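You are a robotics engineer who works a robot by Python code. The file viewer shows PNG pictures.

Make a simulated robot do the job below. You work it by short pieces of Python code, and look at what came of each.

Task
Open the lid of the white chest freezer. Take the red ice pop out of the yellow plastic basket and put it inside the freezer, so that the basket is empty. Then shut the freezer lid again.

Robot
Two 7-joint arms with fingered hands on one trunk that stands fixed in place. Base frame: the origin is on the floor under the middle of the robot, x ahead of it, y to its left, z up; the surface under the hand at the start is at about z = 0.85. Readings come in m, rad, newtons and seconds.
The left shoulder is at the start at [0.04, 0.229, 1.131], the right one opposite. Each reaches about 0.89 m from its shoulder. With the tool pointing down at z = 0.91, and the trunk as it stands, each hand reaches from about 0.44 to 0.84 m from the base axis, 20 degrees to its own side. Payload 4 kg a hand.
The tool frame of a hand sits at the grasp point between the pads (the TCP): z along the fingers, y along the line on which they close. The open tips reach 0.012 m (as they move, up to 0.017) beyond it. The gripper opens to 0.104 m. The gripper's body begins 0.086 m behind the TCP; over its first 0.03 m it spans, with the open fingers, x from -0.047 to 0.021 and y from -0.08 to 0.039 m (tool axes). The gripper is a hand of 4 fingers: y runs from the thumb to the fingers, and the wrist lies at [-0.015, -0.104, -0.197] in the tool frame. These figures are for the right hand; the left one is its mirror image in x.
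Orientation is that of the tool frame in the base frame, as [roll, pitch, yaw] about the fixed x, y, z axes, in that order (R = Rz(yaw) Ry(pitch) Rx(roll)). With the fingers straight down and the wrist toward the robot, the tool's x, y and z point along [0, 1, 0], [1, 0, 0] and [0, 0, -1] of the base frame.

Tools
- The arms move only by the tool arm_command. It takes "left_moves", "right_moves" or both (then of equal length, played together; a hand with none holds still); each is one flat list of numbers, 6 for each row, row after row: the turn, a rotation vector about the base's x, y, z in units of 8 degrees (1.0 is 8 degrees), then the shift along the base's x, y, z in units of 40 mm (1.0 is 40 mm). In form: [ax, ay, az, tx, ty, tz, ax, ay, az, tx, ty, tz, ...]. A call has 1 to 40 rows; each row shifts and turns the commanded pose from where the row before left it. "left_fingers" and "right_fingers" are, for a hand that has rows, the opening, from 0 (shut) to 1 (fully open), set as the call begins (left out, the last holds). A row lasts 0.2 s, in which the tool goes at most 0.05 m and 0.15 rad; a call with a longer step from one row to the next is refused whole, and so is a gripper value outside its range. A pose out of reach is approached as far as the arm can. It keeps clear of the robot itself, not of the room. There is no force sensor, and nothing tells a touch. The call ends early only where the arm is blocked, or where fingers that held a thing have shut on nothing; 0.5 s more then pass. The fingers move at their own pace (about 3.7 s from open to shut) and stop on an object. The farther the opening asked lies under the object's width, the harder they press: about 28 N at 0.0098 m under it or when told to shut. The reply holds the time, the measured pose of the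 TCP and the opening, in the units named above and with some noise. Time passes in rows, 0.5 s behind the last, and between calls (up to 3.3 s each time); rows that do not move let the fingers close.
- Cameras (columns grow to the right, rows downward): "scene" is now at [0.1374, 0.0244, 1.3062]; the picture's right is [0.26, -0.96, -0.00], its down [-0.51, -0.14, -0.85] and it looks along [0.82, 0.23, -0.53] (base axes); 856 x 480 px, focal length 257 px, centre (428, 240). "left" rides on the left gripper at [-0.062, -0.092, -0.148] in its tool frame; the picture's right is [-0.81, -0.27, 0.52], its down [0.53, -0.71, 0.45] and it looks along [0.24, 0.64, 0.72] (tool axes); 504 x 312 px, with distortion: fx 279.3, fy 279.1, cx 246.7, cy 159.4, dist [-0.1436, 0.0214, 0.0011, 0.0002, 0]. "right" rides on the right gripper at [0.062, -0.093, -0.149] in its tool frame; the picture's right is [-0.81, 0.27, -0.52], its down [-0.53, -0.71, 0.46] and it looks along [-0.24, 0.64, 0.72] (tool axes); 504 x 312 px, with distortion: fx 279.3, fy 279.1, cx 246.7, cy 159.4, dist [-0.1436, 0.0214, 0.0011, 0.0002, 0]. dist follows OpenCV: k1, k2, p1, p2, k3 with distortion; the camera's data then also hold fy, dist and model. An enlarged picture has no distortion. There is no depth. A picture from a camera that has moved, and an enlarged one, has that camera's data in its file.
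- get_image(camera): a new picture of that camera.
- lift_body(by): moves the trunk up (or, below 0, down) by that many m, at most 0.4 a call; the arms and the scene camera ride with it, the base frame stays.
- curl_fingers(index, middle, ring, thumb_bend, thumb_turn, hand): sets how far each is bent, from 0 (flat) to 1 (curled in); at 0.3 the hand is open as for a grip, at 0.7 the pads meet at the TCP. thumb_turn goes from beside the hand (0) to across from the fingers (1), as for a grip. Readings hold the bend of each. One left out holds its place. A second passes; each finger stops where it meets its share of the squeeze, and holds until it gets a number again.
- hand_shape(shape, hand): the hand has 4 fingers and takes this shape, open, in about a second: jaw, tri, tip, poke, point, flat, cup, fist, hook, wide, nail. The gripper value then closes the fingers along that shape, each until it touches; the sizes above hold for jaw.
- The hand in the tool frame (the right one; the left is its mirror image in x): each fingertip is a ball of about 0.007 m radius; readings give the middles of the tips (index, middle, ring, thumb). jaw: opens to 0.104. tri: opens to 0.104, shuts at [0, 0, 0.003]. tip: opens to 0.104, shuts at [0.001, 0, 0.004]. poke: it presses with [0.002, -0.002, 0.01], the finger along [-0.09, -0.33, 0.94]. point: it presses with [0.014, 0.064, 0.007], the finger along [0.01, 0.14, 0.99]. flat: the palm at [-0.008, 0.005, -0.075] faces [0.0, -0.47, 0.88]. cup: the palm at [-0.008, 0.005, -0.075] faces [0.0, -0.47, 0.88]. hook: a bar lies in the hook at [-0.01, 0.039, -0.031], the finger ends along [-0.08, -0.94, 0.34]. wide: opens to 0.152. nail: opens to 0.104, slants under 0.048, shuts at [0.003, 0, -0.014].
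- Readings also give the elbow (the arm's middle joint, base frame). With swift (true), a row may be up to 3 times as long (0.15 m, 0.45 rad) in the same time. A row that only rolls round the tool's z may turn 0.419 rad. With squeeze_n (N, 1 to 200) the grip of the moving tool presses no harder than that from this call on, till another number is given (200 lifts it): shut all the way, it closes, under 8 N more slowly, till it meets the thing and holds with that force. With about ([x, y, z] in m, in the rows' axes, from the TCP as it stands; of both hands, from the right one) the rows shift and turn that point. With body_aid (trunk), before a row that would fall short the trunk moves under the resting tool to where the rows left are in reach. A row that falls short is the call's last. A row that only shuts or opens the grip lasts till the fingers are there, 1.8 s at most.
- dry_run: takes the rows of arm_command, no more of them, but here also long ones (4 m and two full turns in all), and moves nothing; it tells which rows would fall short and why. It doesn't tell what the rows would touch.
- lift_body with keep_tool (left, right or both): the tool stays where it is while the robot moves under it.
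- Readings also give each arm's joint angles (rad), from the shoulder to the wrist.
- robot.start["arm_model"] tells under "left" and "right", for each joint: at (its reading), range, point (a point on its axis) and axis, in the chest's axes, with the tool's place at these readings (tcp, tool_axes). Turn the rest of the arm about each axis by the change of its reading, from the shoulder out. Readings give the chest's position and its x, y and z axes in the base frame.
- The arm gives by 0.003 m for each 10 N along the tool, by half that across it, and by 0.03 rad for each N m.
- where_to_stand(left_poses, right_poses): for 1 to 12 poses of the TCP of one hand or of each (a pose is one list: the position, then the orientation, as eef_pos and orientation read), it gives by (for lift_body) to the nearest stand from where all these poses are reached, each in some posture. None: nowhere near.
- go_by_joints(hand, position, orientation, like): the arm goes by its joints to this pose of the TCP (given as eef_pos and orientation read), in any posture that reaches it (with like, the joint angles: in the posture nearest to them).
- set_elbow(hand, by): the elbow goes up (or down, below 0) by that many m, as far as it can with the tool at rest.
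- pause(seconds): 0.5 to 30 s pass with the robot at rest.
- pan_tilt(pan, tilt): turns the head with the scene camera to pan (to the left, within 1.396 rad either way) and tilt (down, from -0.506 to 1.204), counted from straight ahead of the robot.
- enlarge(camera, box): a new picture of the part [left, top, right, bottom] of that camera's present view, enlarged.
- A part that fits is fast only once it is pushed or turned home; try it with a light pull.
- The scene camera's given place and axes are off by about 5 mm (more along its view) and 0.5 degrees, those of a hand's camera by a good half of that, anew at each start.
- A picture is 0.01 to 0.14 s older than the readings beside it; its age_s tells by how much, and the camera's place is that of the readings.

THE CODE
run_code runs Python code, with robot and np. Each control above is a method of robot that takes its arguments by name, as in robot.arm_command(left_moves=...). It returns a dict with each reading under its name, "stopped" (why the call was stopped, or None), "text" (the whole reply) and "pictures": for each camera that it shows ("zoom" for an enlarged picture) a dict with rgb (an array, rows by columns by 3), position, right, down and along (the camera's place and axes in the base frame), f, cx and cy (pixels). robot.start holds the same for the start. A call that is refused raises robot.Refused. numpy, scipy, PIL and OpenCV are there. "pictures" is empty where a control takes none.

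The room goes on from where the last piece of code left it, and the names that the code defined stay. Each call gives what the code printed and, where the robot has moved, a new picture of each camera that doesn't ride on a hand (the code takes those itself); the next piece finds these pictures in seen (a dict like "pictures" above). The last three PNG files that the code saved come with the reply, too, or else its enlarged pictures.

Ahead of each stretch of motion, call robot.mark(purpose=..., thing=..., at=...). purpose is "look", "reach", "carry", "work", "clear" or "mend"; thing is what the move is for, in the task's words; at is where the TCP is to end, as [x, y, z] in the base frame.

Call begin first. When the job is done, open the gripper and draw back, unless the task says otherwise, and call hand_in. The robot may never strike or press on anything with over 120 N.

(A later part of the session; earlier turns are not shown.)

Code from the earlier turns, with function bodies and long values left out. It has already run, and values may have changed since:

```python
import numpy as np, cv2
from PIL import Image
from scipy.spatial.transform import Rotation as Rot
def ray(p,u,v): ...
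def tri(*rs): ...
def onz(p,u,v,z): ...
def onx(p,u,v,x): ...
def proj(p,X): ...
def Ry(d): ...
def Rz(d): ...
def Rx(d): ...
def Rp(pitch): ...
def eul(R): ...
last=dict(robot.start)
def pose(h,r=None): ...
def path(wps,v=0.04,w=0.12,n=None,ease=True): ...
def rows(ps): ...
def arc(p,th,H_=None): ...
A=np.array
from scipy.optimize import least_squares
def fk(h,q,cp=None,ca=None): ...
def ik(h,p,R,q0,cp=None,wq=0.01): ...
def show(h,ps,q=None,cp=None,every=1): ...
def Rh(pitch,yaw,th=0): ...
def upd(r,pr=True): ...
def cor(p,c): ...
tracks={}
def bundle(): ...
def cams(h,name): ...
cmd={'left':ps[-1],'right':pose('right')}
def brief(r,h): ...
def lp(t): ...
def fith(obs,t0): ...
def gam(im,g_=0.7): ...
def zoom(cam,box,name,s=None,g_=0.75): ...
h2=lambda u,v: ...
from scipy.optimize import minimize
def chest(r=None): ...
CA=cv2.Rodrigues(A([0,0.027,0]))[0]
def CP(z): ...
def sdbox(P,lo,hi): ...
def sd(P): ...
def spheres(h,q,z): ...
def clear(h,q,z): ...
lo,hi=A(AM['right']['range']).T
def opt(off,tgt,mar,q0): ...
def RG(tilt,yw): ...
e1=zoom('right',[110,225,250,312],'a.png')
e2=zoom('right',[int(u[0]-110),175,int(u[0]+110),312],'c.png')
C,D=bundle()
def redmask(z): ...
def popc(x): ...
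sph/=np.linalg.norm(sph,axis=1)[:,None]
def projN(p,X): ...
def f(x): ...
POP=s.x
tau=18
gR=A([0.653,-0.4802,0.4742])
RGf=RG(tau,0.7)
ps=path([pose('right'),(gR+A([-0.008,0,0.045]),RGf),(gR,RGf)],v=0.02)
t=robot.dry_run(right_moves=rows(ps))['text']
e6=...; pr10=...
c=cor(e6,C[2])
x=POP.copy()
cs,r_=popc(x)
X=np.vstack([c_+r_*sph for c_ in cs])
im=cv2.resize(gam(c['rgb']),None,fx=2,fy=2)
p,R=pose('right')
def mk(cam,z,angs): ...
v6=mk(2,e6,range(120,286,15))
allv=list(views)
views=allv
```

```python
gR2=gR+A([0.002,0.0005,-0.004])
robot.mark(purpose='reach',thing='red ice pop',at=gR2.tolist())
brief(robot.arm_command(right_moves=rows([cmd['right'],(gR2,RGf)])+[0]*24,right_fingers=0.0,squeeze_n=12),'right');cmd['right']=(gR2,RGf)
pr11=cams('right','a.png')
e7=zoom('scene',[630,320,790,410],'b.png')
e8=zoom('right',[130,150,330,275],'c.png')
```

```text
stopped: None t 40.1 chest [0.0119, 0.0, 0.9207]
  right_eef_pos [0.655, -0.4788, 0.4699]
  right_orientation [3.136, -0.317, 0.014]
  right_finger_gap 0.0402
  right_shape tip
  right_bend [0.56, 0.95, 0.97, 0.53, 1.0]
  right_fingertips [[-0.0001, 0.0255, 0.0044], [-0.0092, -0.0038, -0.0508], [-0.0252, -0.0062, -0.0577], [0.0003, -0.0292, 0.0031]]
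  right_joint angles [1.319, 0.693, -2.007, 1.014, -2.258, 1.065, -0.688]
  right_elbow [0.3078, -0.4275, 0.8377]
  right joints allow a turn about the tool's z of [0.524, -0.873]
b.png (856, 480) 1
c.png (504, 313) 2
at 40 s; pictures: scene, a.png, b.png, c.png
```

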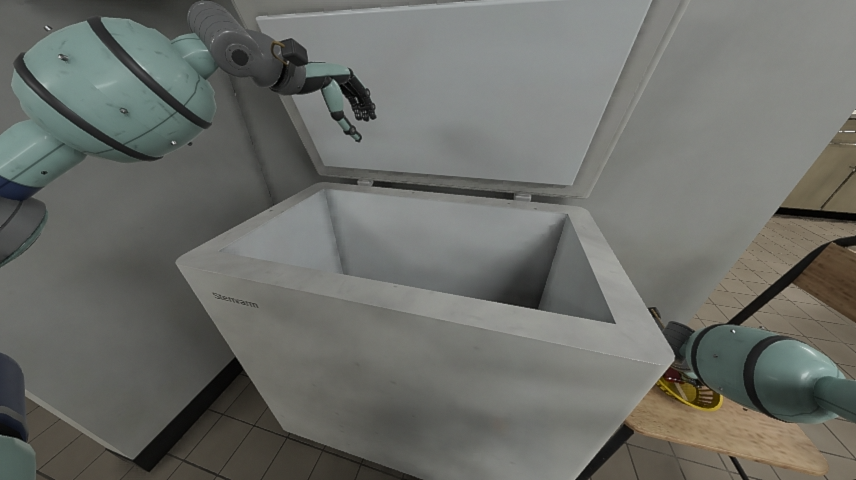

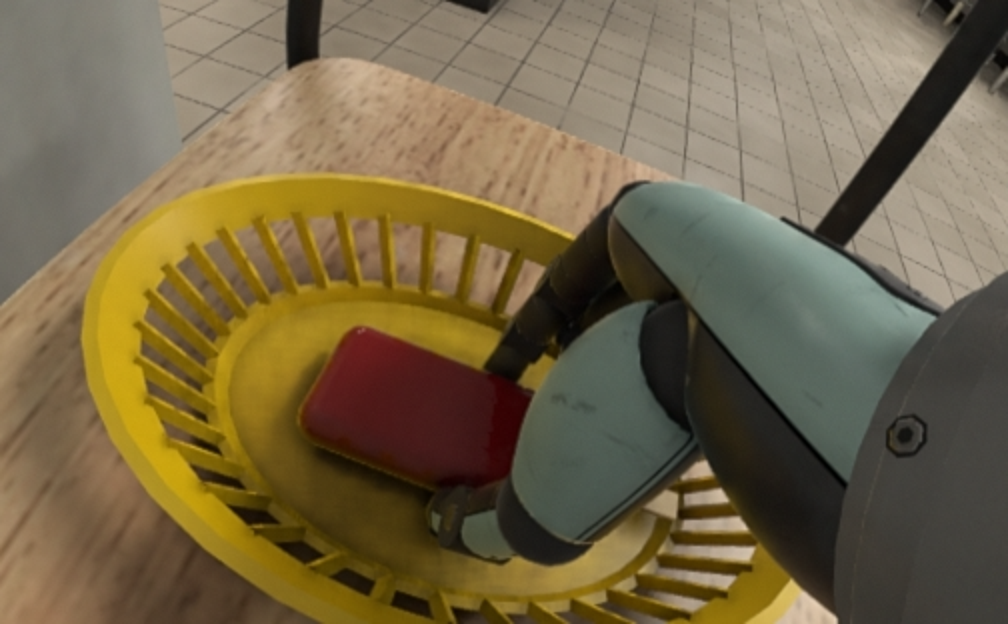

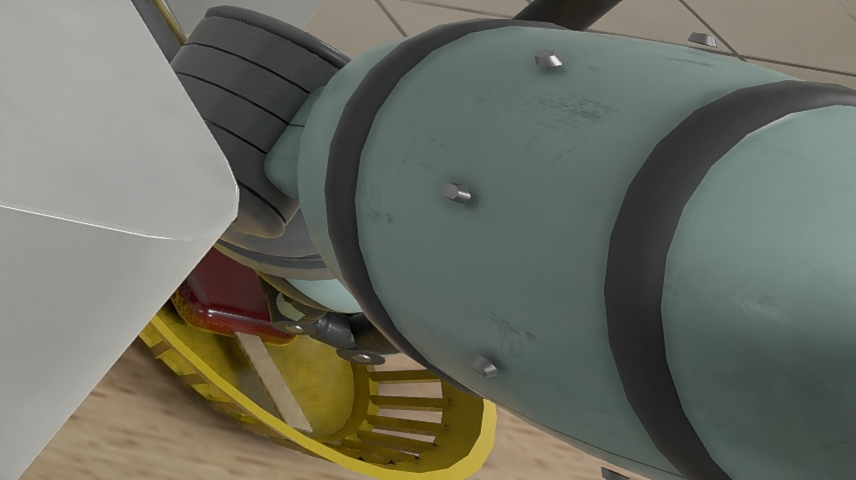

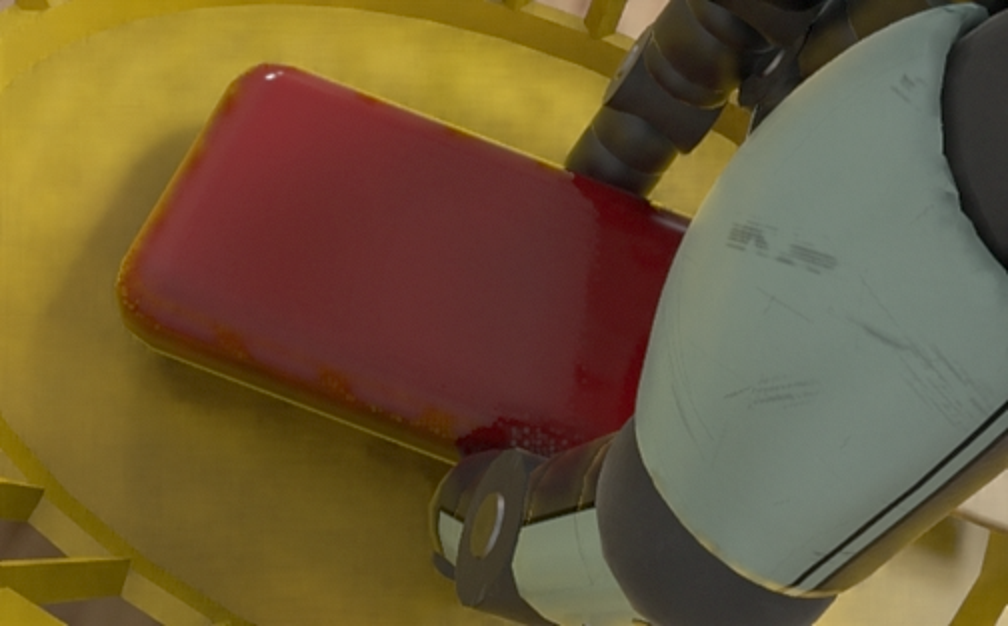

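```python
ps=[cmd['right']]+[(gR2+A([-0.1*d,0,d]),RGf) for d in(0.006,0.016,0.032,0.052,0.075,0.095)]
robot.mark(purpose='carry',thing='red ice pop',at=ps[-1][0].tolist())
brief(robot.arm_command(right_moves=rows(ps)),'right');cmd['right']=ps[-1]
pr12=cams('right','a.png')
e9=zoom('scene',[630,300,830,412],'b.png')
e10=zoom('right',[130,150,330,275],'c.png')
```

```text
stopped: None t 41.9 chest [0.0122, -0.0001, 0.9207]
  right_eef_pos [0.6446, -0.4795, 0.5641]
  right_orientation [3.138, -0.317, 0.011]
  right_finger_gap 0.0381
  right_shape tip
  right_bend [0.55, 1.0, 1.0, 0.55, 1.0]
  right_fingertips [[-0.0001, 0.0255, 0.0044], [-0.0089, -0.0025, -0.0594], [-0.0248, -0.0034, -0.0649], [0.0003, -0.0292, 0.0031]]
  right_joint angles [1.529, 0.843, -2.025, 1.304, -2.236, 1.236, -0.71]
  right_elbow [0.2864, -0.4686, 0.8975]
  right joints allow a turn about the tool's z of [1.047, -2.793]
b.png (856, 480) 1
c.png (504, 313) 2
at 42 s; pictures: scene, a.png, b.png, c.png
```

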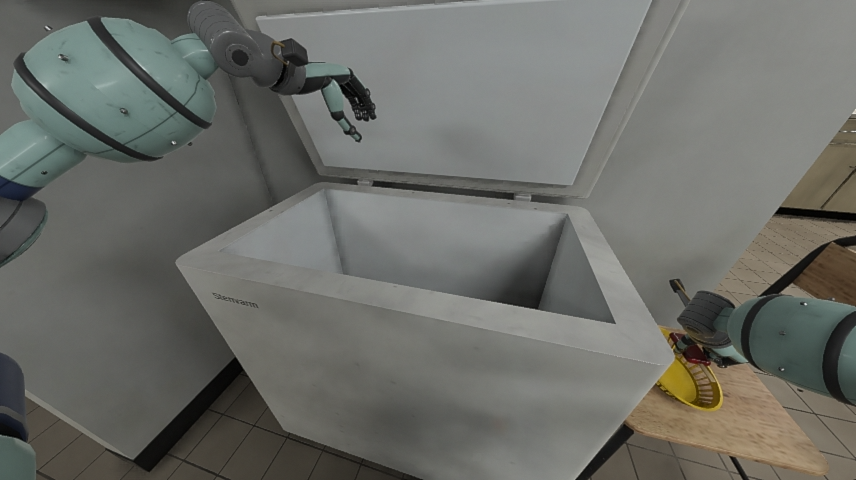

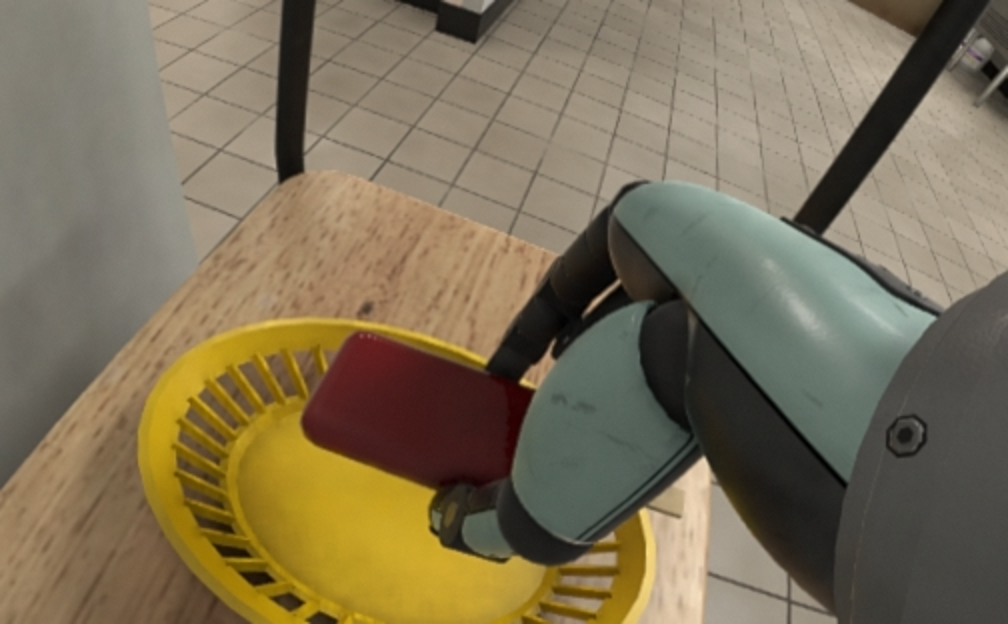

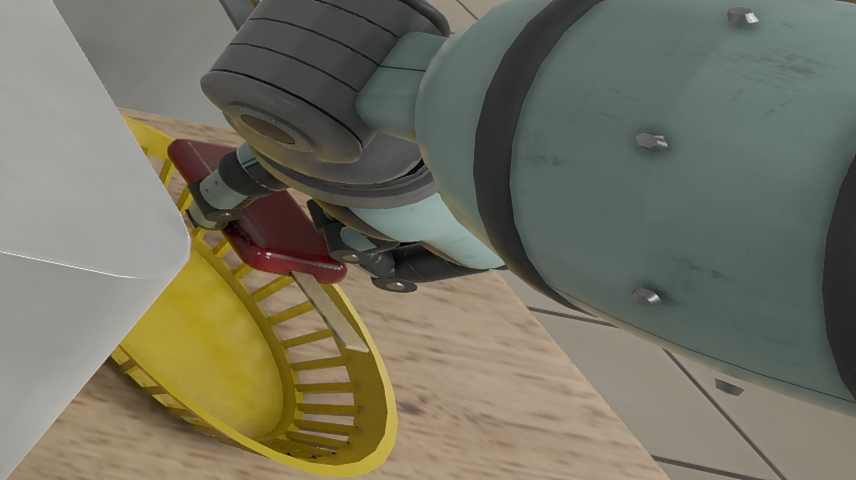

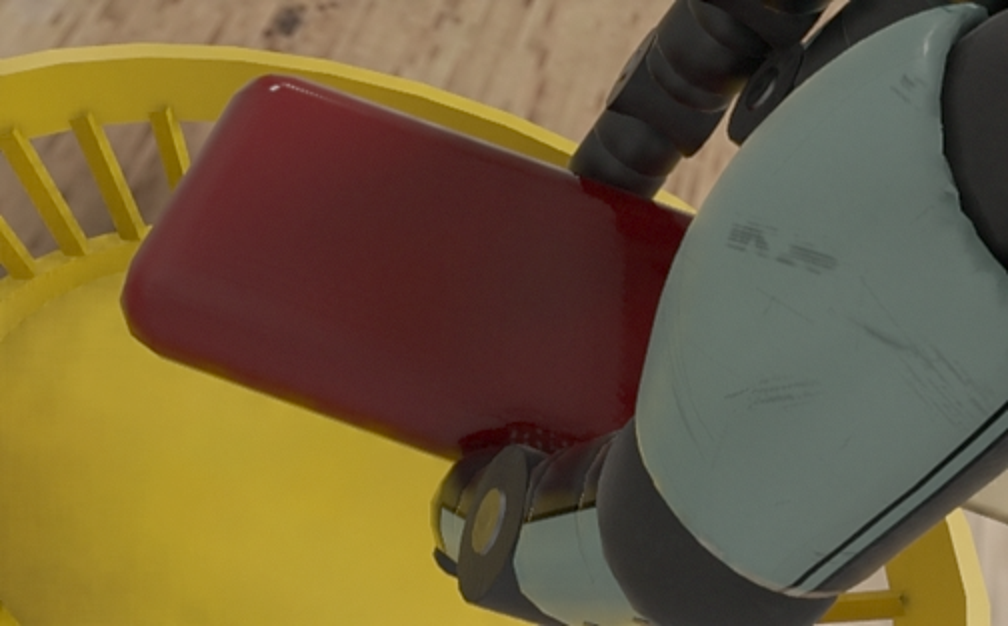

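```python
ua=A([np.cos(np.radians(20)),0,np.sin(np.radians(20))]);com=ua*0.014+A([0,-0.002,0.003])
def opt2(tgt,mar,q0,z=0.92,j3=-2.42,wflat=0.02):
    def pt(x):
        P,T,_=fk('right',x,CP(z),CA);return P+T@com,T
    def cost(x):
        p,T=pt(x);return p[2]+1e-3*np.sum((x-q0)**2)+wflat*((T@ua)[2]**2+T[2,1]**2)
    b=list(zip(lo+.12,hi-.12));b[2]=(j3,0)
    s=minimize(cost,q0,method='SLSQP',bounds=b,constraints=[dict(type='ineq',fun=lambda x:clear('right',x,z)-mar),dict(type='eq',fun=lambda x:pt(x)[0][:2]-A(tgt))],options=dict(maxiter=300))
    c,r,P,T,pts=spheres('right',s.x,z)
    print(s.success,'com',pt(s.x)[0],'q',s.x.round(2),'el',pts[3].round(3),'wr',pts[5].round(3),'\n  tcp',P,'axes',T.T.round(2).tolist(),'axis',(T@ua).round(2));print('  ',clear('right',s.x,z).round(3));return s.x,P,T
q0=A([1.51,-0.1,-2.4,0.59,-1.32,1.11,-0.9])
for j3 in(-2.0,-2.2,-2.42):
    qq,Pp,Tp=opt2([0.745,-0.092],0.018,q0,j3=j3)
opt2([0.58,-0.092],0.018,q0)
over=(A([0.655,-0.09,0.87]),RG(10,6))
wp=[cmd['right'],(A([0.625,-0.465,0.76]),RGf),(A([0.625,-0.36,0.875]),RG(16,2)),(A([0.64,-0.19,0.89]),RG(12,4)),over]
ps=path(wp,v=0.035);ps2=ps+path([over,(Pp,Tp)],v=0.03,ease=False)[1:]
q=A(last['right_joint angles'])
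for i,(p,R) in enumerate(ps2):
    q,e=ik('right',p,R,q,CP(0.92)+A([0.002,0,-0.008]));cl=clear('right',q,0.92)
    if i%2==0 or i==len(ps2)-1:print(i,p.round(3),q.round(2),round(e,3),cl.min().round(3),cl.argmin())
print(len(ps),robot.dry_run(right_moves=rows(ps2))['text'])
```

```text
True com [ 0.745  -0.092   0.5739] q [ 1.49 -0.   -2.    0.67 -1.88  1.27 -0.94] el [ 0.391 -0.2    0.874] wr [ 0.648 -0.041  0.777] 
  tcp [ 0.7318 -0.0988  0.578 ] axes [[0.93, 0.26, 0.24], [0.3, -0.95, -0.13], [0.2, 0.19, -0.96]] axis [ 0.94  0.31 -0.1 ]
   [0.114 0.096 0.062 0.035 0.023 0.018 0.026 0.038 0.041 0.045 0.049 0.018
 0.153 0.086 0.094 0.098 0.051 0.03  0.031 0.101]
True com [ 0.745 -0.092  0.552] q [ 1.5  -0.04 -2.2   0.67 -1.75  1.17 -0.84] el [ 0.39  -0.191  0.874] wr [ 0.641 -0.04   0.751] 
  tcp [ 0.7315 -0.0986  0.5555] axes [[0.93, 0.24, 0.28], [0.28, -0.95, -0.12], [0.24, 0.19, -0.95]] axis [ 0.95  0.29 -0.06]
   [0.115 0.098 0.065 0.037 0.023 0.018 0.023 0.032 0.035 0.041 0.048 0.018
 0.154 0.087 0.095 0.104 0.051 0.031 0.031 0.101]
True com [ 0.745  -0.092   0.5348] q [ 1.52 -0.09 -2.42  0.61 -1.5   1.03 -1.01] el [ 0.389 -0.178  0.874] wr [ 0.646 -0.052  0.739] 
  tcp [ 0.7325 -0.1     0.5389] axes [[0.91, 0.35, 0.23], [0.38, -0.91, -0.13], [0.17, 0.21, -0.96]] axis [ 0.91  0.4  -0.11]
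   [0.103 0.091 0.06  0.034 0.022 0.018 0.022 0.031 0.035 0.042 0.05  0.018
 0.154 0.078 0.083 0.103 0.045 0.027 0.029 0.098]
True com [ 0.58   -0.092   0.5214] q [ 1.56 -0.06 -2.42  0.72 -0.71  1.46  0.37] el [ 0.391 -0.187  0.887] wr [ 0.637 -0.05   0.741] 
  tcp [ 0.5744 -0.0795  0.5285] axes [[0.17, -0.98, 0.02], [-0.97, -0.17, -0.18], [0.18, 0.02, -0.98]] axis [ 0.22 -0.92 -0.32]
   [0.105 0.091 0.059 0.033 0.021 0.018 0.025 0.038 0.044 0.052 0.06  0.031
 0.157 0.095 0.085 0.032 0.074 0.053 0.053 0.098]
0 [ 0.646 -0.48   0.565] [ 1.53  0.84 -2.02  1.3  -2.22  1.24 -0.73] 0.0 0.071 14
2 [ 0.641 -0.479  0.598] [ 1.6   0.89 -2.02  1.37 -2.21  1.3  -0.75] 0.0 0.071 14
4 [ 0.632 -0.476  0.664] [ 1.72  0.95 -1.99  1.48 -2.17  1.42 -0.81] 0.0 0.083 14
6 [ 0.626 -0.469  0.73 ] [ 1.84  0.97 -1.96  1.54 -2.12  1.53 -0.88] 0.0 0.119 14
8 [ 0.625 -0.452  0.794] [ 1.94  0.94 -1.91  1.54 -2.06  1.65 -0.93] 0.0 0.153 19
10 [ 0.625 -0.41   0.846] [ 2.01  0.86 -1.87  1.53 -1.99  1.76 -0.94] 0.0 0.136 19
12 [ 0.625 -0.352  0.877] [ 2.03  0.74 -1.84  1.5  -1.91  1.85 -0.91] 0.0 0.12 19
14 [ 0.629 -0.286  0.885] [ 2.03  0.59 -1.81  1.44 -1.85  1.91 -0.85] 0.0 0.11 18
16 [ 0.637 -0.22   0.889] [ 2.01  0.42 -1.78  1.33 -1.8   1.95 -0.83] 0.0 0.097 18
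18 [ 0.645 -0.154  0.887] [ 1.98  0.24 -1.77  1.17 -1.78  1.97 -0.83] 0.0 0.094 18
20 [ 0.653 -0.1    0.873] [ 1.94  0.09 -1.77  1.01 -1.77  1.96 -0.85] 0.0 0.096 18
22 [ 0.661 -0.091  0.842] [ 1.89  0.08 -1.78  1.01 -1.79  1.91 -0.85] 0.0 0.075 18
24 [ 0.674 -0.093  0.787] [ 1.81  0.1  -1.8   1.04 -1.83  1.8  -0.83] 0.0 0.042 18
26 [ 0.687 -0.094  0.732] [ 1.73  0.12 -1.83  1.04 -1.88  1.69 -0.83] 0.0 0.037 18
28 [ 0.7   -0.096  0.677] [ 1.64  0.12 -1.86  1.   -1.93  1.57 -0.85] 0.0 0.035 18
30 [ 0.713 -0.098  0.622] [ 1.55  0.1  -1.88  0.92 -1.97  1.44 -0.89] 0.0 0.032 18
32 [ 0.726 -0.099  0.567] [ 1.45  0.06 -1.9   0.78 -2.    1.3  -0.96] 0.0 0.001 5
33 [ 0.733 -0.1    0.539] [ 1.39  0.02 -1.9   0.67 -2.01  1.22 -1.02] 0.0 -0.01 11
22 every row is in reach
right fingertips at the last pose, as now bent (base frame): [[0.743, -0.121, 0.532], [0.713, -0.112, 0.594], [0.697, -0.117, 0.597], [0.722, -0.072, 0.54]]
at 42 s; pictures: scene
```

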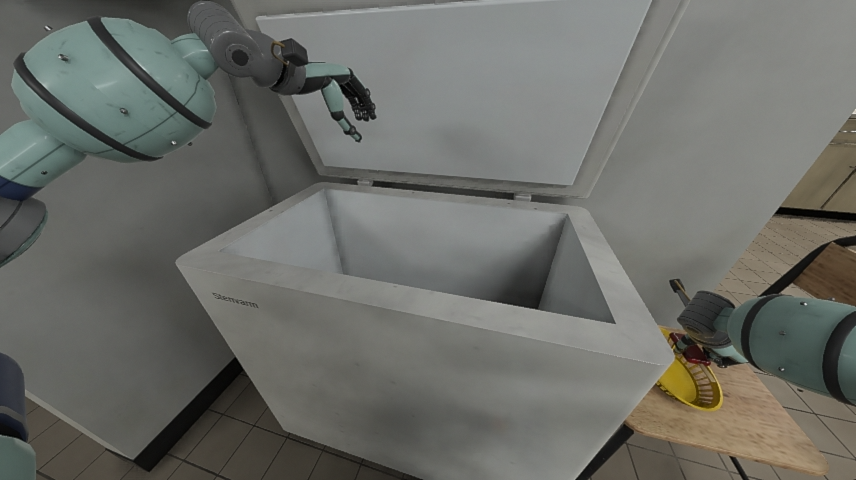

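```python
Tin=Rot.from_matrix(Tp).as_matrix()
mid=(A([0.705,-0.088,0.66]),Tin)
wp=[cmd['right'],(A([0.63,-0.465,0.76]),RG(24,1)),(A([0.635,-0.36,0.87]),RG(28,3)),(A([0.655,-0.19,0.885]),Rx(4)@RG(28,8)),(A([0.675,-0.085,0.83]),Rx(6)@RG(23,14)),mid]
ps=path(wp,v=0.033)
q=A(last['right_joint angles']);mn=1
for i,(p,R) in enumerate(ps):
    q,e=ik('right',p,R,q,CP(0.92)+A([0.002,0,-0.008]));cl=clear('right',q,0.92);mn=min(mn,cl.min())
    if i%2==0 or i==len(ps)-1:print(i,p.round(3),q.round(2),round(e,3),cl.min().round(3),cl.argmin(),sd(A([p+R@ua*0.057,p-R@ua*0.07])).round(3))
t=robot.dry_run(right_moves=rows(ps))['text'];print(len(ps),t)
if 'short' not in t and mn>0.025:
    robot.mark(purpose='carry',thing='red ice pop',at=[0.733,-0.1,0.54])
    brief(robot.arm_command(right_moves=rows(ps)),'right');cmd['right']=ps[-1]
    print(clear('right',last['right_joint angles'],last['chest position'][2]).round(3))
    pr13=cams('right','a.png')
```

```text
0 [ 0.646 -0.48   0.565] [ 1.53  0.84 -2.02  1.3  -2.22  1.24 -0.73] 0.0 0.071 14 [0.229 0.231]
2 [ 0.642 -0.479  0.597] [ 1.59  0.89 -2.02  1.38 -2.22  1.29 -0.74] 0.0 0.071 14 [0.229 0.23 ]
4 [ 0.635 -0.477  0.66 ] [ 1.71  0.96 -1.99  1.5  -2.21  1.39 -0.76] 0.0 0.08 14 [0.226 0.227]
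6 [ 0.631 -0.47   0.723] [ 1.82  1.   -1.96  1.59 -2.19  1.48 -0.8 ] 0.0 0.11 14 [0.22  0.222]
8 [ 0.63  -0.456  0.785] [ 1.91  1.   -1.92  1.63 -2.15  1.56 -0.83] 0.0 0.147 14 [0.205 0.208]
10 [ 0.632 -0.418  0.835] [ 1.98  0.95 -1.87  1.66 -2.11  1.65 -0.81] 0.0 0.136 19 [0.176 0.175]
12 [ 0.635 -0.365  0.869] [ 2.01  0.85 -1.84  1.67 -2.06  1.73 -0.75] 0.0 0.119 19 [0.145 0.14 ]
14 [ 0.64  -0.303  0.878] [ 2.01  0.73 -1.8   1.65 -2.01  1.77 -0.69] 0.0 0.104 19 [0.113 0.102]
16 [ 0.648 -0.24   0.884] [ 1.99  0.6  -1.76  1.59 -1.96  1.79 -0.63] 0.0 0.086 18 [0.107 0.088]
18 [ 0.657 -0.177  0.884] [ 1.97  0.46 -1.74  1.51 -1.93  1.78 -0.6 ] 0.0 0.084 18 [0.109 0.089]
20 [ 0.666 -0.118  0.864] [ 1.93  0.33 -1.73  1.41 -1.92  1.76 -0.6 ] 0.0 0.071 18 [0.119 0.092]
22 [ 0.678 -0.085  0.817] [ 1.85  0.24 -1.74  1.31 -1.93  1.69 -0.67] 0.0 0.056 18 [0.124 0.091]
24 [ 0.691 -0.085  0.754] [ 1.76  0.23 -1.78  1.24 -1.95  1.59 -0.76] 0.0 0.044 18 [0.114 0.082]
26 [ 0.701 -0.087  0.691] [ 1.66  0.19 -1.81  1.13 -1.96  1.5  -0.86] 0.0 0.04 17 [0.106 0.077]
28 [ 0.705 -0.088  0.66 ] [ 1.61  0.17 -1.83  1.06 -1.97  1.46 -0.91] 0.0 0.039 17 [0.102 0.074]
29 every row is in reach
right fingertips at the last pose, as now bent (base frame): [[0.715, -0.109, 0.653], [0.685, -0.101, 0.715], [0.669, -0.106, 0.718], [0.694, -0.06, 0.661]]
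stopped: None t 47.8 chest [0.0122, 0.0001, 0.9209]
  right_eef_pos [0.7052, -0.0876, 0.6605]
  right_orientation [-3.009, -0.239, 0.366]
  right_finger_gap 0.0381
  right_shape tip
  right_bend [0.55, 1.0, 1.0, 0.55, 1.0]
  right_fingertips [[-0.0001, 0.0255, 0.0044], [-0.0089, -0.0025, -0.0594], [-0.0248, -0.0034, -0.0649], [-0.0004, -0.029, 0.0033]]
  right_joint angles [1.607, 0.169, -1.822, 1.066, -1.99, 1.457, -0.904]
  right_elbow [0.3864, -0.2611, 0.926]
  right joints allow a turn about the tool's z of [0.524, -1.571]
[0.135 0.118 0.087 0.063 0.055 0.055 0.068 0.087 0.093 0.097 0.099 0.065
 0.166 0.094 0.115 0.144 0.058 0.04  0.042 0.11 ]
at 48 s; pictures: scene, a.png
```

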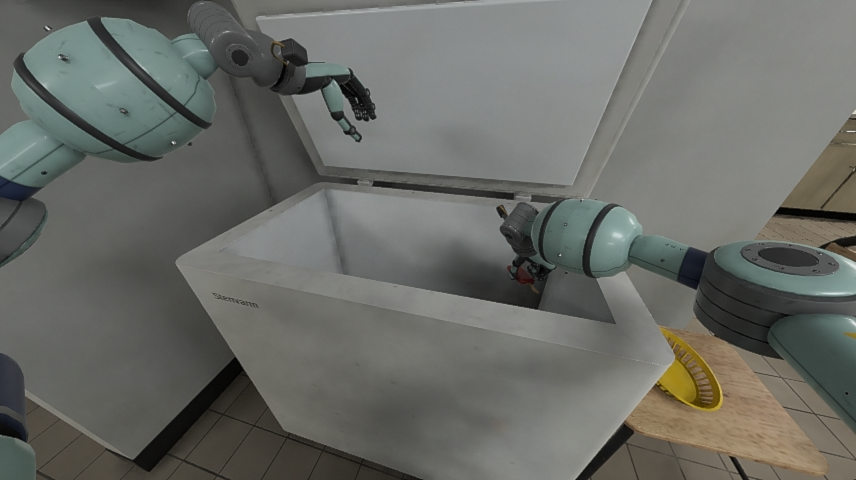

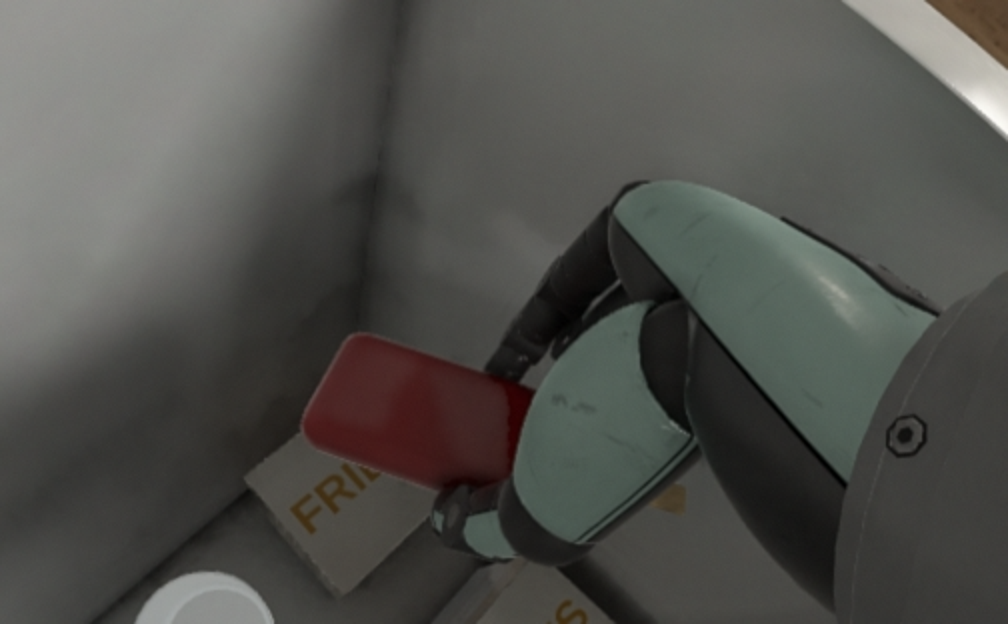

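```python
tracks['fBL'].append((2,pr13,h2(244,479)));tracks['fFL'].append((2,pr13,h2(341,596)))
import io,contextlib
with contextlib.redirect_stdout(io.StringIO()): C,D=bundle()
print({k:D[k] for k in('fBL','fBR','fFL','fFR','rimBR')})
cpp=CP(0.92)+A([0.002,0,-0.008])
qc=A(last['right_joint angles']);print('el now',fk('right',qc,cpp)[2][3])
q=qc.copy()
for it in range(14):
    q1=q.copy();q1[2]-=0.14;q,e=ik('right',*cmd['right'],q1,cpp,wq=0.003)
    if it%2: continue
    qe=q.copy()
    for p,R in path([cmd['right'],(Pp,Tin)],n=5,ease=False): qe,e2_=ik('right',p,R,qe,cpp)
    print(q.round(2),fk('right',q,cpp)[2][3].round(3),'-> end',qe.round(2),clear('right',qe,0.9209).min().round(3))
```

```text
{'fBL': array([ 0.819 , -0.0372,  0.3746]), 'fBR': array([ 0.8195, -0.1666,  0.3673]), 'fFL': array([ 0.7036, -0.0325,  0.3678]), 'fFR': array([ 0.6984, -0.1626,  0.3707]), 'rimBR': array([ 0.8576, -0.189 ,  0.787 ])}
el now [ 0.3962 -0.2578  0.9172]
[ 1.64  0.16 -1.88  1.06 -1.92  1.43 -0.9 ] [ 0.396 -0.256  0.925] -> end [ 1.4   0.02 -1.93  0.67 -1.98  1.21 -1.02] -0.007
[ 1.69  0.14 -2.    1.06 -1.82  1.37 -0.88] [ 0.396 -0.25   0.942] -> end [ 1.44  0.   -2.04  0.67 -1.87  1.17 -1.  ] 0.0
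[ 1.75  0.11 -2.11  1.06 -1.72  1.31 -0.87] [ 0.394 -0.241  0.958] -> end [ 1.47 -0.02 -2.16  0.67 -1.76  1.13 -0.99] 0.005
[ 1.8   0.08 -2.23  1.06 -1.61  1.24 -0.86] [ 0.392 -0.232  0.972] -> end [ 1.5  -0.04 -2.27  0.67 -1.66  1.09 -0.98] 0.01
[ 1.84  0.04 -2.33  1.06 -1.51  1.18 -0.86] [ 0.39  -0.22   0.984] -> end [ 1.53 -0.06 -2.38  0.67 -1.55  1.05 -0.98] 0.015
[ 1.88 -0.   -2.44  1.06 -1.41  1.11 -0.87] [ 0.387 -0.208  0.995] -> end [ 1.55 -0.09 -2.48  0.67 -1.44  1.01 -0.98] 0.019
[ 1.92 -0.05 -2.54  1.06 -1.3   1.06 -0.89] [ 0.383 -0.196  1.005] -> end [ 1.56 -0.11 -2.57  0.67 -1.35  0.98 -0.99] 0.02
at 48 s; pictures: none, as the robot has not moved
```

```python
robot.mark(purpose='carry',thing='red ice pop',at=[0.735,-0.1,0.54])
brief(robot.set_elbow(hand='right',by=0.075),'right')
zc=last['chest position'][2];cpp=CP(zc)+A([0.002,0,-0.009])
qc=A(last['right_joint angles']);best=None
for zt in np.arange(0.60,0.50,-0.004):
    tg=(A([0.736,-0.099,zt]),Tin);qe=qc.copy();m=1
    for p,R in path([cmd['right'],tg],n=6,ease=False): qe,e=ik('right',p,R,qe,cpp);m=min(m,clear('right',qe,zc).min())
    if m<0.019 or e>0.001: break
    best=(tg,qe,m)
print(best, fk('right',qc,CP(zc),CA)[0])
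ps=path([cmd['right'],best[0]],v=0.02);print(robot.dry_run(right_moves=rows(ps))['text'])
t=robot.dry_run(right_moves=rows(ps))['text']
if qc[2]<-2.3 and 'short' not in t:
    brief(robot.arm_command(right_moves=rows(ps)),'right');cmd['right']=ps[-1]
    print(clear('right',last['right_joint angles'],last['chest position'][2]).round(3))
pr14=cams('right','a.png')
e11=zoom('scene',[440,190,800,392],'b.png')
```

```text
stopped: None t 49.5 chest [0.0134, -0.0, 0.9211]
  right_eef_pos [0.7054, -0.0877, 0.6608]
  right_orientation [-3.009, -0.24, 0.365]
  right_finger_gap 0.0381
  right_shape tip
  right_bend [0.55, 1.0, 1.0, 0.55, 1.0]
  right_fingertips [[-0.0001, 0.0255, 0.0044], [-0.0089, -0.0025, -0.0594], [-0.0248, -0.0034, -0.0649], [0.0012, -0.0289, 0.0024]]
  right_joint angles [1.887, -0.009, -2.452, 1.066, -1.414, 1.1, -0.853]
  right_elbow [0.375, -0.2062, 1.0066]
((array([ 0.736, -0.099,  0.54 ]), array([[ 0.9086,  0.3829,  0.1667],
       [ 0.3463, -0.9139,  0.2118],
       [ 0.2335, -0.1347, -0.963 ]])), array([ 1.5349, -0.1011, -2.4811,  0.6239, -1.4288,  1.0202, -1.0119]), np.float64(0.019341757834638713)) [ 0.7031 -0.0876  0.6621]
every row is in reach
right fingertips at the last pose, as now bent (base frame): [[0.746, -0.12, 0.534], [0.716, -0.112, 0.596], [0.7, -0.117, 0.598], [0.726, -0.071, 0.542]]
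stopped: None t 51.7 chest [0.0133, 0.0001, 0.9208]
  right_eef_pos [0.7351, -0.0975, 0.5406]
  right_orientation [-3.007, -0.233, 0.366]
  right_finger_gap 0.0381
  right_shape tip
  right_bend [0.55, 1.0, 1.0, 0.55, 1.0]
  right_fingertips [[-0.0001, 0.0255, 0.0044], [-0.0089, -0.0025, -0.0594], [-0.0248, -0.0034, -0.0649], [-0.0002, -0.0287, 0.0031]]
  right_joint angles [1.443, -0.033, -2.098, 0.607, -1.819, 1.147, -1.019]
  right_elbow [0.3751, -0.1909, 0.8612]
  right joints allow a turn about the tool's z of [0.0, -2.094]
[0.107 0.091 0.058 0.03  0.015 0.008 0.014 0.019 0.02  0.024 0.03  0.002
 0.151 0.08  0.087 0.103 0.048 0.029 0.031 0.1  ]
b.png (856, 480) 1
at 52 s; pictures: scene, a.png, b.png
```

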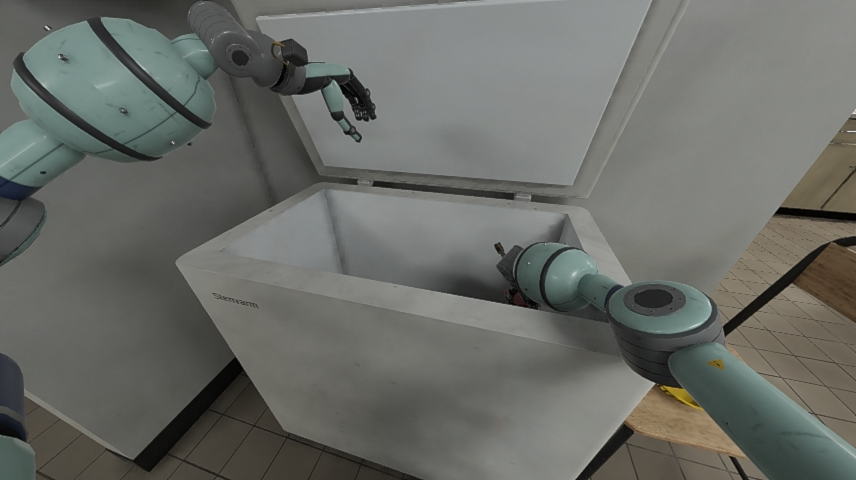

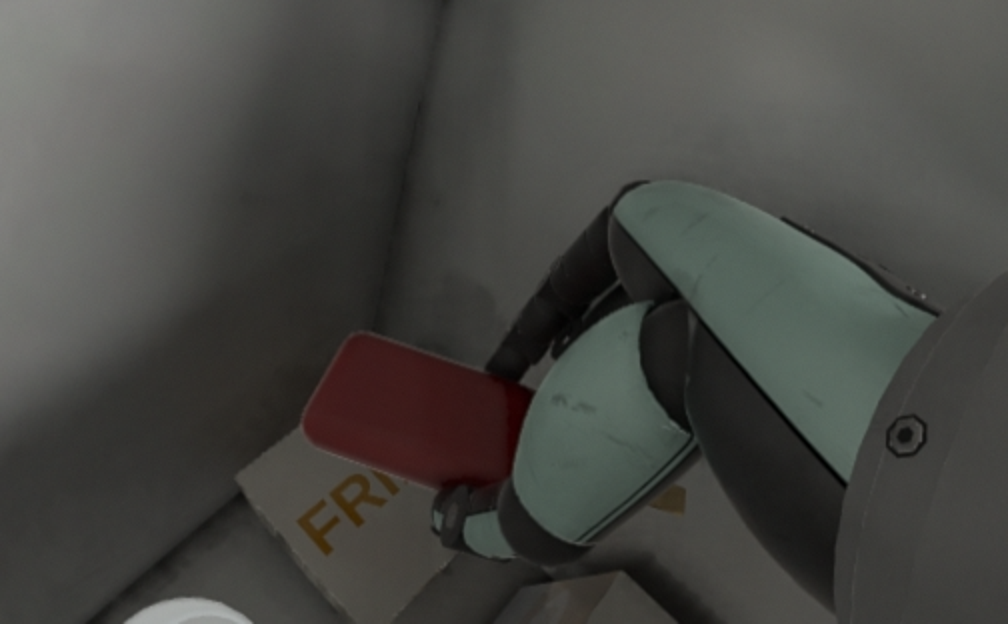

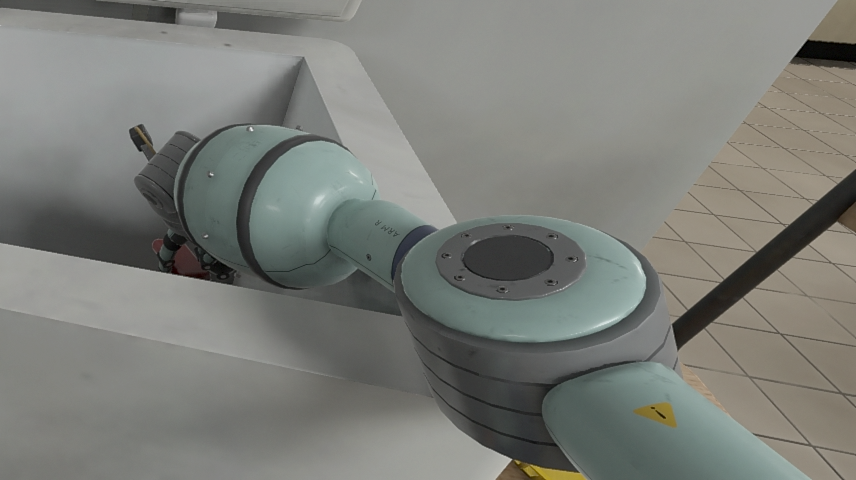

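```python
robot.mark(purpose='clear',thing='red ice pop',at=cmd['right'][0].tolist())
brief(robot.arm_command(right_moves=[0]*6,right_fingers=0.6),'right')
pr15=cams('right','a.png')
e12=zoom('right',[90,170,320,312],'b.png')
```

```text
stopped: None t 53.3 chest [0.0132, 0.0001, 0.9208]
  right_eef_pos [0.7356, -0.0974, 0.5415]
  right_orientation [-3.007, -0.235, 0.366]
  right_finger_gap 0.0639
  right_shape tip
  right_bend [0.46, 0.93, 0.95, 0.45, 1.0]
  right_fingertips [[-0.0013, 0.0387, 0.0043], [-0.0094, -0.0045, -0.0482], [-0.025, -0.0073, -0.0545], [0.0002, -0.0398, 0.003]]
  right_joint angles [1.445, -0.033, -2.1, 0.609, -1.819, 1.147, -1.018]
  right_elbow [0.3818, -0.1887, 0.8629]
  right joints allow a turn about the tool's z of [0.0, -2.094]
b.png (504, 313) 2
at 54 s; pictures: scene, a.png, b.png
```

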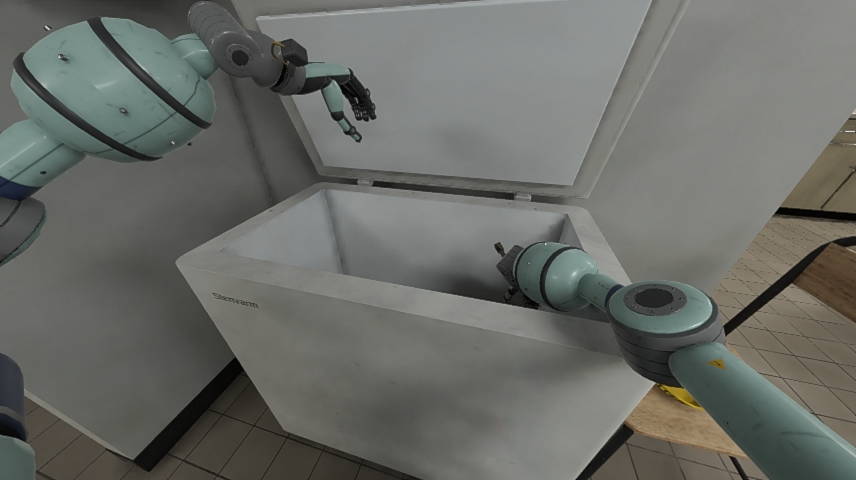

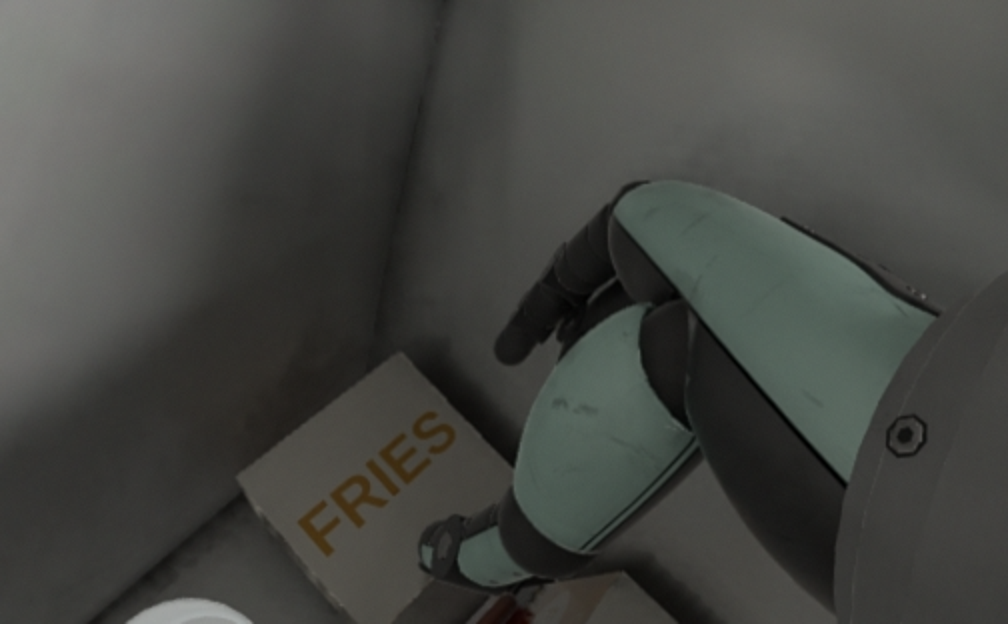

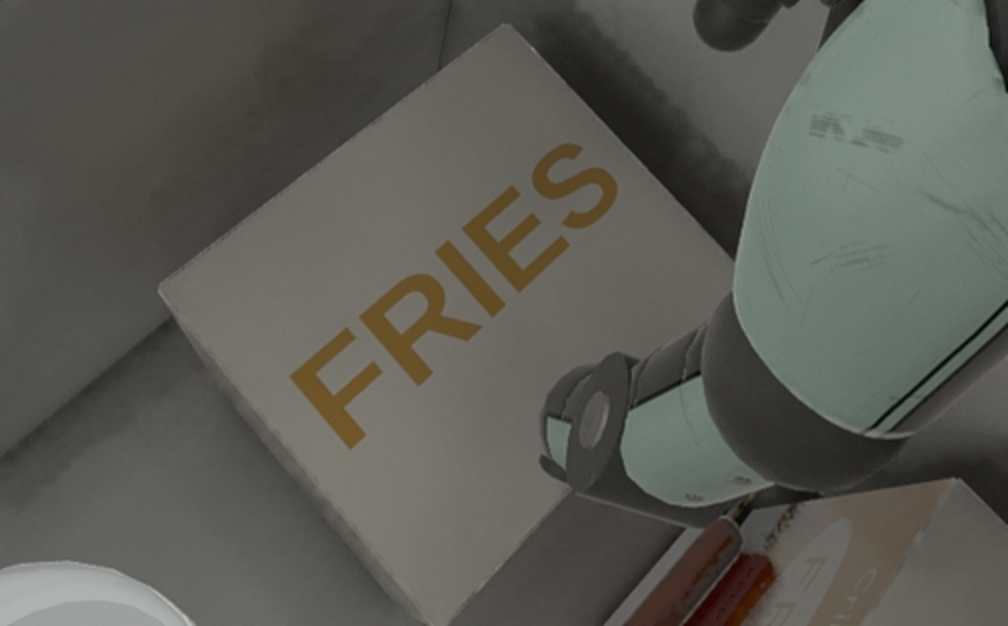

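```python
print(onz(cor(e12,C[2]),*h2(690,580),0.215))
up=(A([0.685,-0.06,0.80]),Rx(16)@RG(10,20))
ps=path([cmd['right'],(A([0.715,-0.088,0.64]),Tin),up],v=0.03)
qe=A(last['right_joint angles']);m=[]
for p,R in ps: qe,e=ik('right',p,R,qe,cpp);m.append(clear('right',qe,zc).min().round(3))
print(m,qe)
t=robot.dry_run(right_moves=rows(ps))['text'];print(t)
if 'short' not in t and min(m[3:])>0.015:
    robot.mark(purpose='clear',thing='red ice pop',at=up[0].tolist())
    brief(robot.arm_command(right_moves=rows(ps)),'right');cmd['right']=ps[-1]
    pr16=cams('right','a.png');u=proj(pr16,[0.64,-0.09,0.2]);print(u)
    e13=zoom('right',[int(u[0]-70),int(min(u[1]-44,224)),int(u[0]+70),int(min(u[1]+44,312))],'b.png')
```

```text
[ 0.6285 -0.1141  0.215 ]
[np.float64(0.002), np.float64(0.006), np.float64(0.013), np.float64(0.029), np.float64(0.037), np.float64(0.041), np.float64(0.045), np.float64(0.048), np.float64(0.054), np.float64(0.062), np.float64(0.067), np.float64(0.071)] [ 1.9177  0.1678 -1.9059  1.1154 -1.5982  1.4956 -0.9025]
every row is in reach
right fingertips at the last pose, as now bent (base frame): [[0.697, -0.092, 0.787], [0.667, -0.073, 0.843], [0.65, -0.078, 0.847], [0.671, -0.022, 0.809]]
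stopped: None t 56.7 chest [0.0132, 0.0001, 0.9208]
  right_eef_pos [0.6851, -0.0598, 0.8019]
  right_orientation [-2.873, -0.264, 0.293]
  right_finger_gap 0.064
  right_shape tip
  right_bend [0.46, 0.93, 0.95, 0.45, 1.0]
  right_fingertips [[-0.0013, 0.0387, 0.0043], [-0.0087, -0.0042, -0.0469], [-0.025, -0.0073, -0.0545], [0.0002, -0.0398, 0.003]]
  right_joint angles [1.857, 0.188, -1.782, 1.129, -1.717, 1.564, -0.899]
  right_elbow [0.3733, -0.2659, 1.0095]
  right joints allow a turn about the tool's z of [0.524, -1.745]
[220.6034 261.9745]
b.png (504, 313) 2
at 57 s; pictures: scene, a.png, b.png
```

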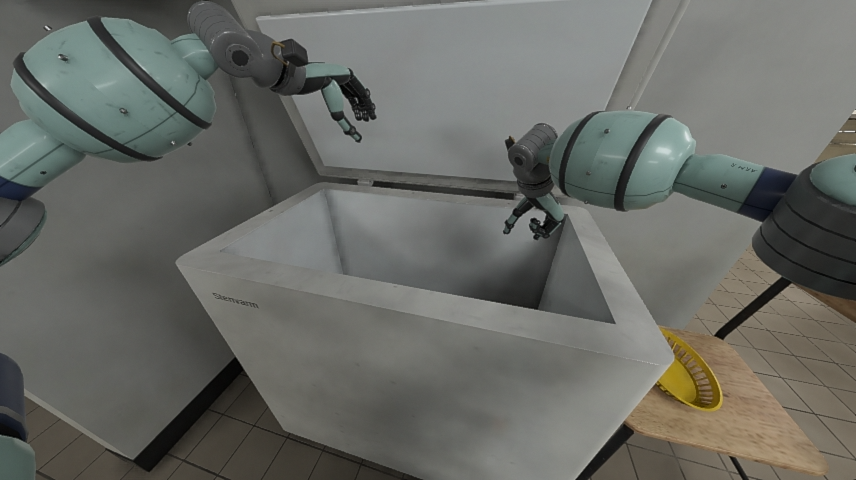

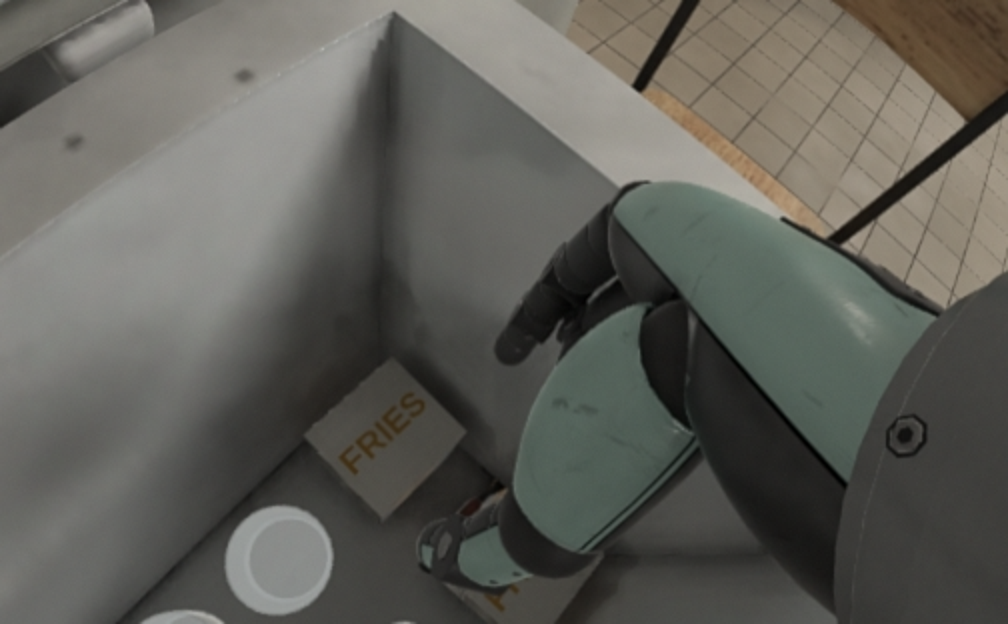

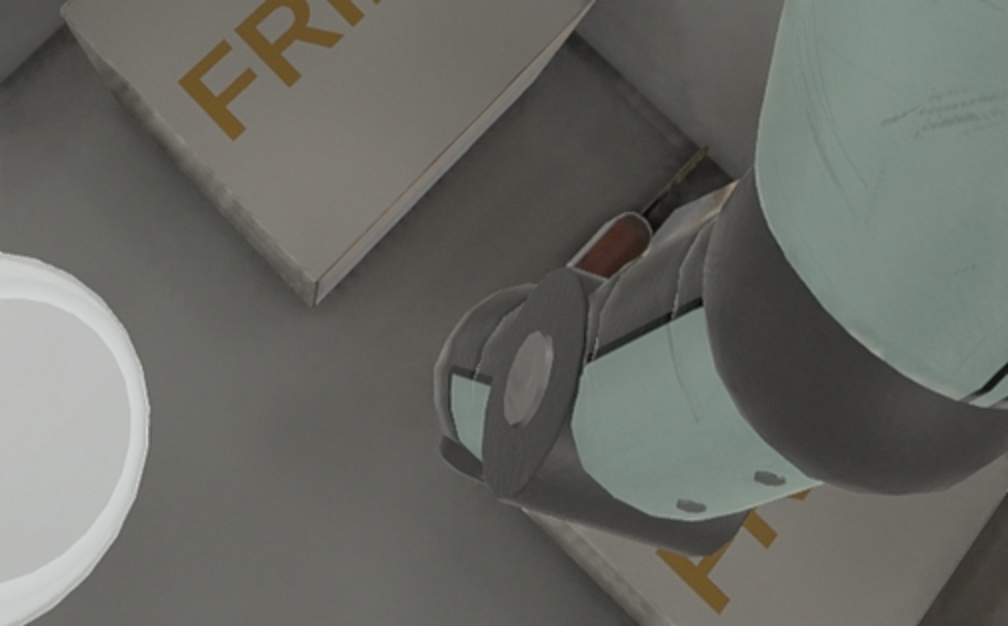

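```python
park=(A([0.54,-0.22,0.95]),RG(28,10))
ps=path([cmd['right'],(A([0.645,-0.095,0.885]),Rx(10)@RG(18,17)),park],v=0.035)
qe=A(last['right_joint angles']);m=[]
for p,R in ps: qe,e=ik('right',p,R,qe,cpp);m.append(float(clear('right',qe,zc).min().round(3)))
t=robot.dry_run(right_moves=rows(ps))['text'];print(m,t)
if 'short' not in t and min(m)>0.04:
    robot.mark(purpose='clear',thing='freezer',at=park[0].tolist())
    r=robot.arm_command(right_moves=rows(ps),right_fingers=1.0);brief(r,'right');cmd['right']=ps[-1]
    if r['stopped'] is None:
        robot.mark(purpose='reach',thing='freezer lid handle',at=[0.62,0.28,1.39])
        upd(robot.lift_body(by=0.36))
        v3=robot.enlarge(camera='scene',box=[350,90,510,180])['pictures']['zoom'];Image.fromarray(v3['rgb']).save('b.png')
        pl17=cams('left','a.png')
        y9=robot.enlarge(camera='scene',box=[230,270,605,480])['pictures']['zoom'];Image.fromarray(y9['rgb']).save('c.png')
```

```text
[0.071, 0.072, 0.075, 0.085, 0.097, 0.108, 0.119, 0.131, 0.142, 0.15, 0.153, 0.154] every row is in reach
right fingertips at the last pose, as now bent (base frame): [[0.547, -0.256, 0.947], [0.509, -0.22, 0.988], [0.491, -0.221, 0.988], [0.534, -0.18, 0.948]]
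stopped: None t 59.4 chest [0.013, 0.0001, 0.9214]
  right_eef_pos [0.5377, -0.2192, 0.9506]
  right_orientation [-3.138, -0.491, 0.176]
  right_finger_gap 0.099
  right_shape tip
  right_bend [0.3, 0.93, 0.95, 0.33, 0.97]
  right_fingertips [[0.0001, 0.0586, 0.0022], [-0.0087, -0.0042, -0.0469], [-0.025, -0.0073, -0.0545], [0.0003, -0.0587, 0.0027]]
  right_joint angles [2.426, 0.634, -2.002, 1.943, -1.649, 1.765, -0.49]
  right_elbow [0.2382, -0.4105, 1.1378]
  right joints allow a turn about the tool's z of [4.014, -2.094]
stopped: None
t: 64.3
left_eef_pos: [0.6181, 0.2804, 1.3904]
left_orientation: [2.622, 0.204, 1.401]
left_finger_gap: 0.044
left_shape: jaw
left_bend: [0.52, 0.52, 0.52, 0.53, 1.0]
left_fingertips: [[-0.0057, 0.0306, 0.0046], [0.0105, 0.0303, 0.0036], [0.0281, 0.0313, -0.0004], [0.0001, -0.0305, 0.0026]]
left_joint angles: [1.963, 1.11, -1.379, 1.799, 1.302, -1.004, 0.78]
left_elbow: [0.2056, 0.5255, 1.356]
right_eef_pos: [0.5393, -0.2192, 1.3104]
right_orientation: [-3.14, -0.491, 0.176]
right_finger_gap: 0.099
right_shape: tip
right_bend: [0.3, 0.93, 0.95, 0.33, 0.97]
right_fingertips: [[0.0001, 0.0586, 0.0022], [-0.0087, -0.0042, -0.0469], [-0.025, -0.0073, -0.0545], [0.0003, -0.0587, 0.0027]]
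right_joint angles: [2.435, 0.637, -2.004, 1.958, -1.642, 1.766, -0.482]
right_elbow: [0.2373, -0.4127, 1.4945]
trunk travel left (down, up): [-0.486, 0.021]
chest position: [0.0191, -0.0, 1.2818]
chest axes: [[0.9999, 0.0, -0.0137], [0.0, 1.0, 0.0], [0.0137, 0.0, 0.9999]]
head pan, tilt: [0.265, 0.543]
at 64 s; pictures: scene, b.png, a.png, c.png
```

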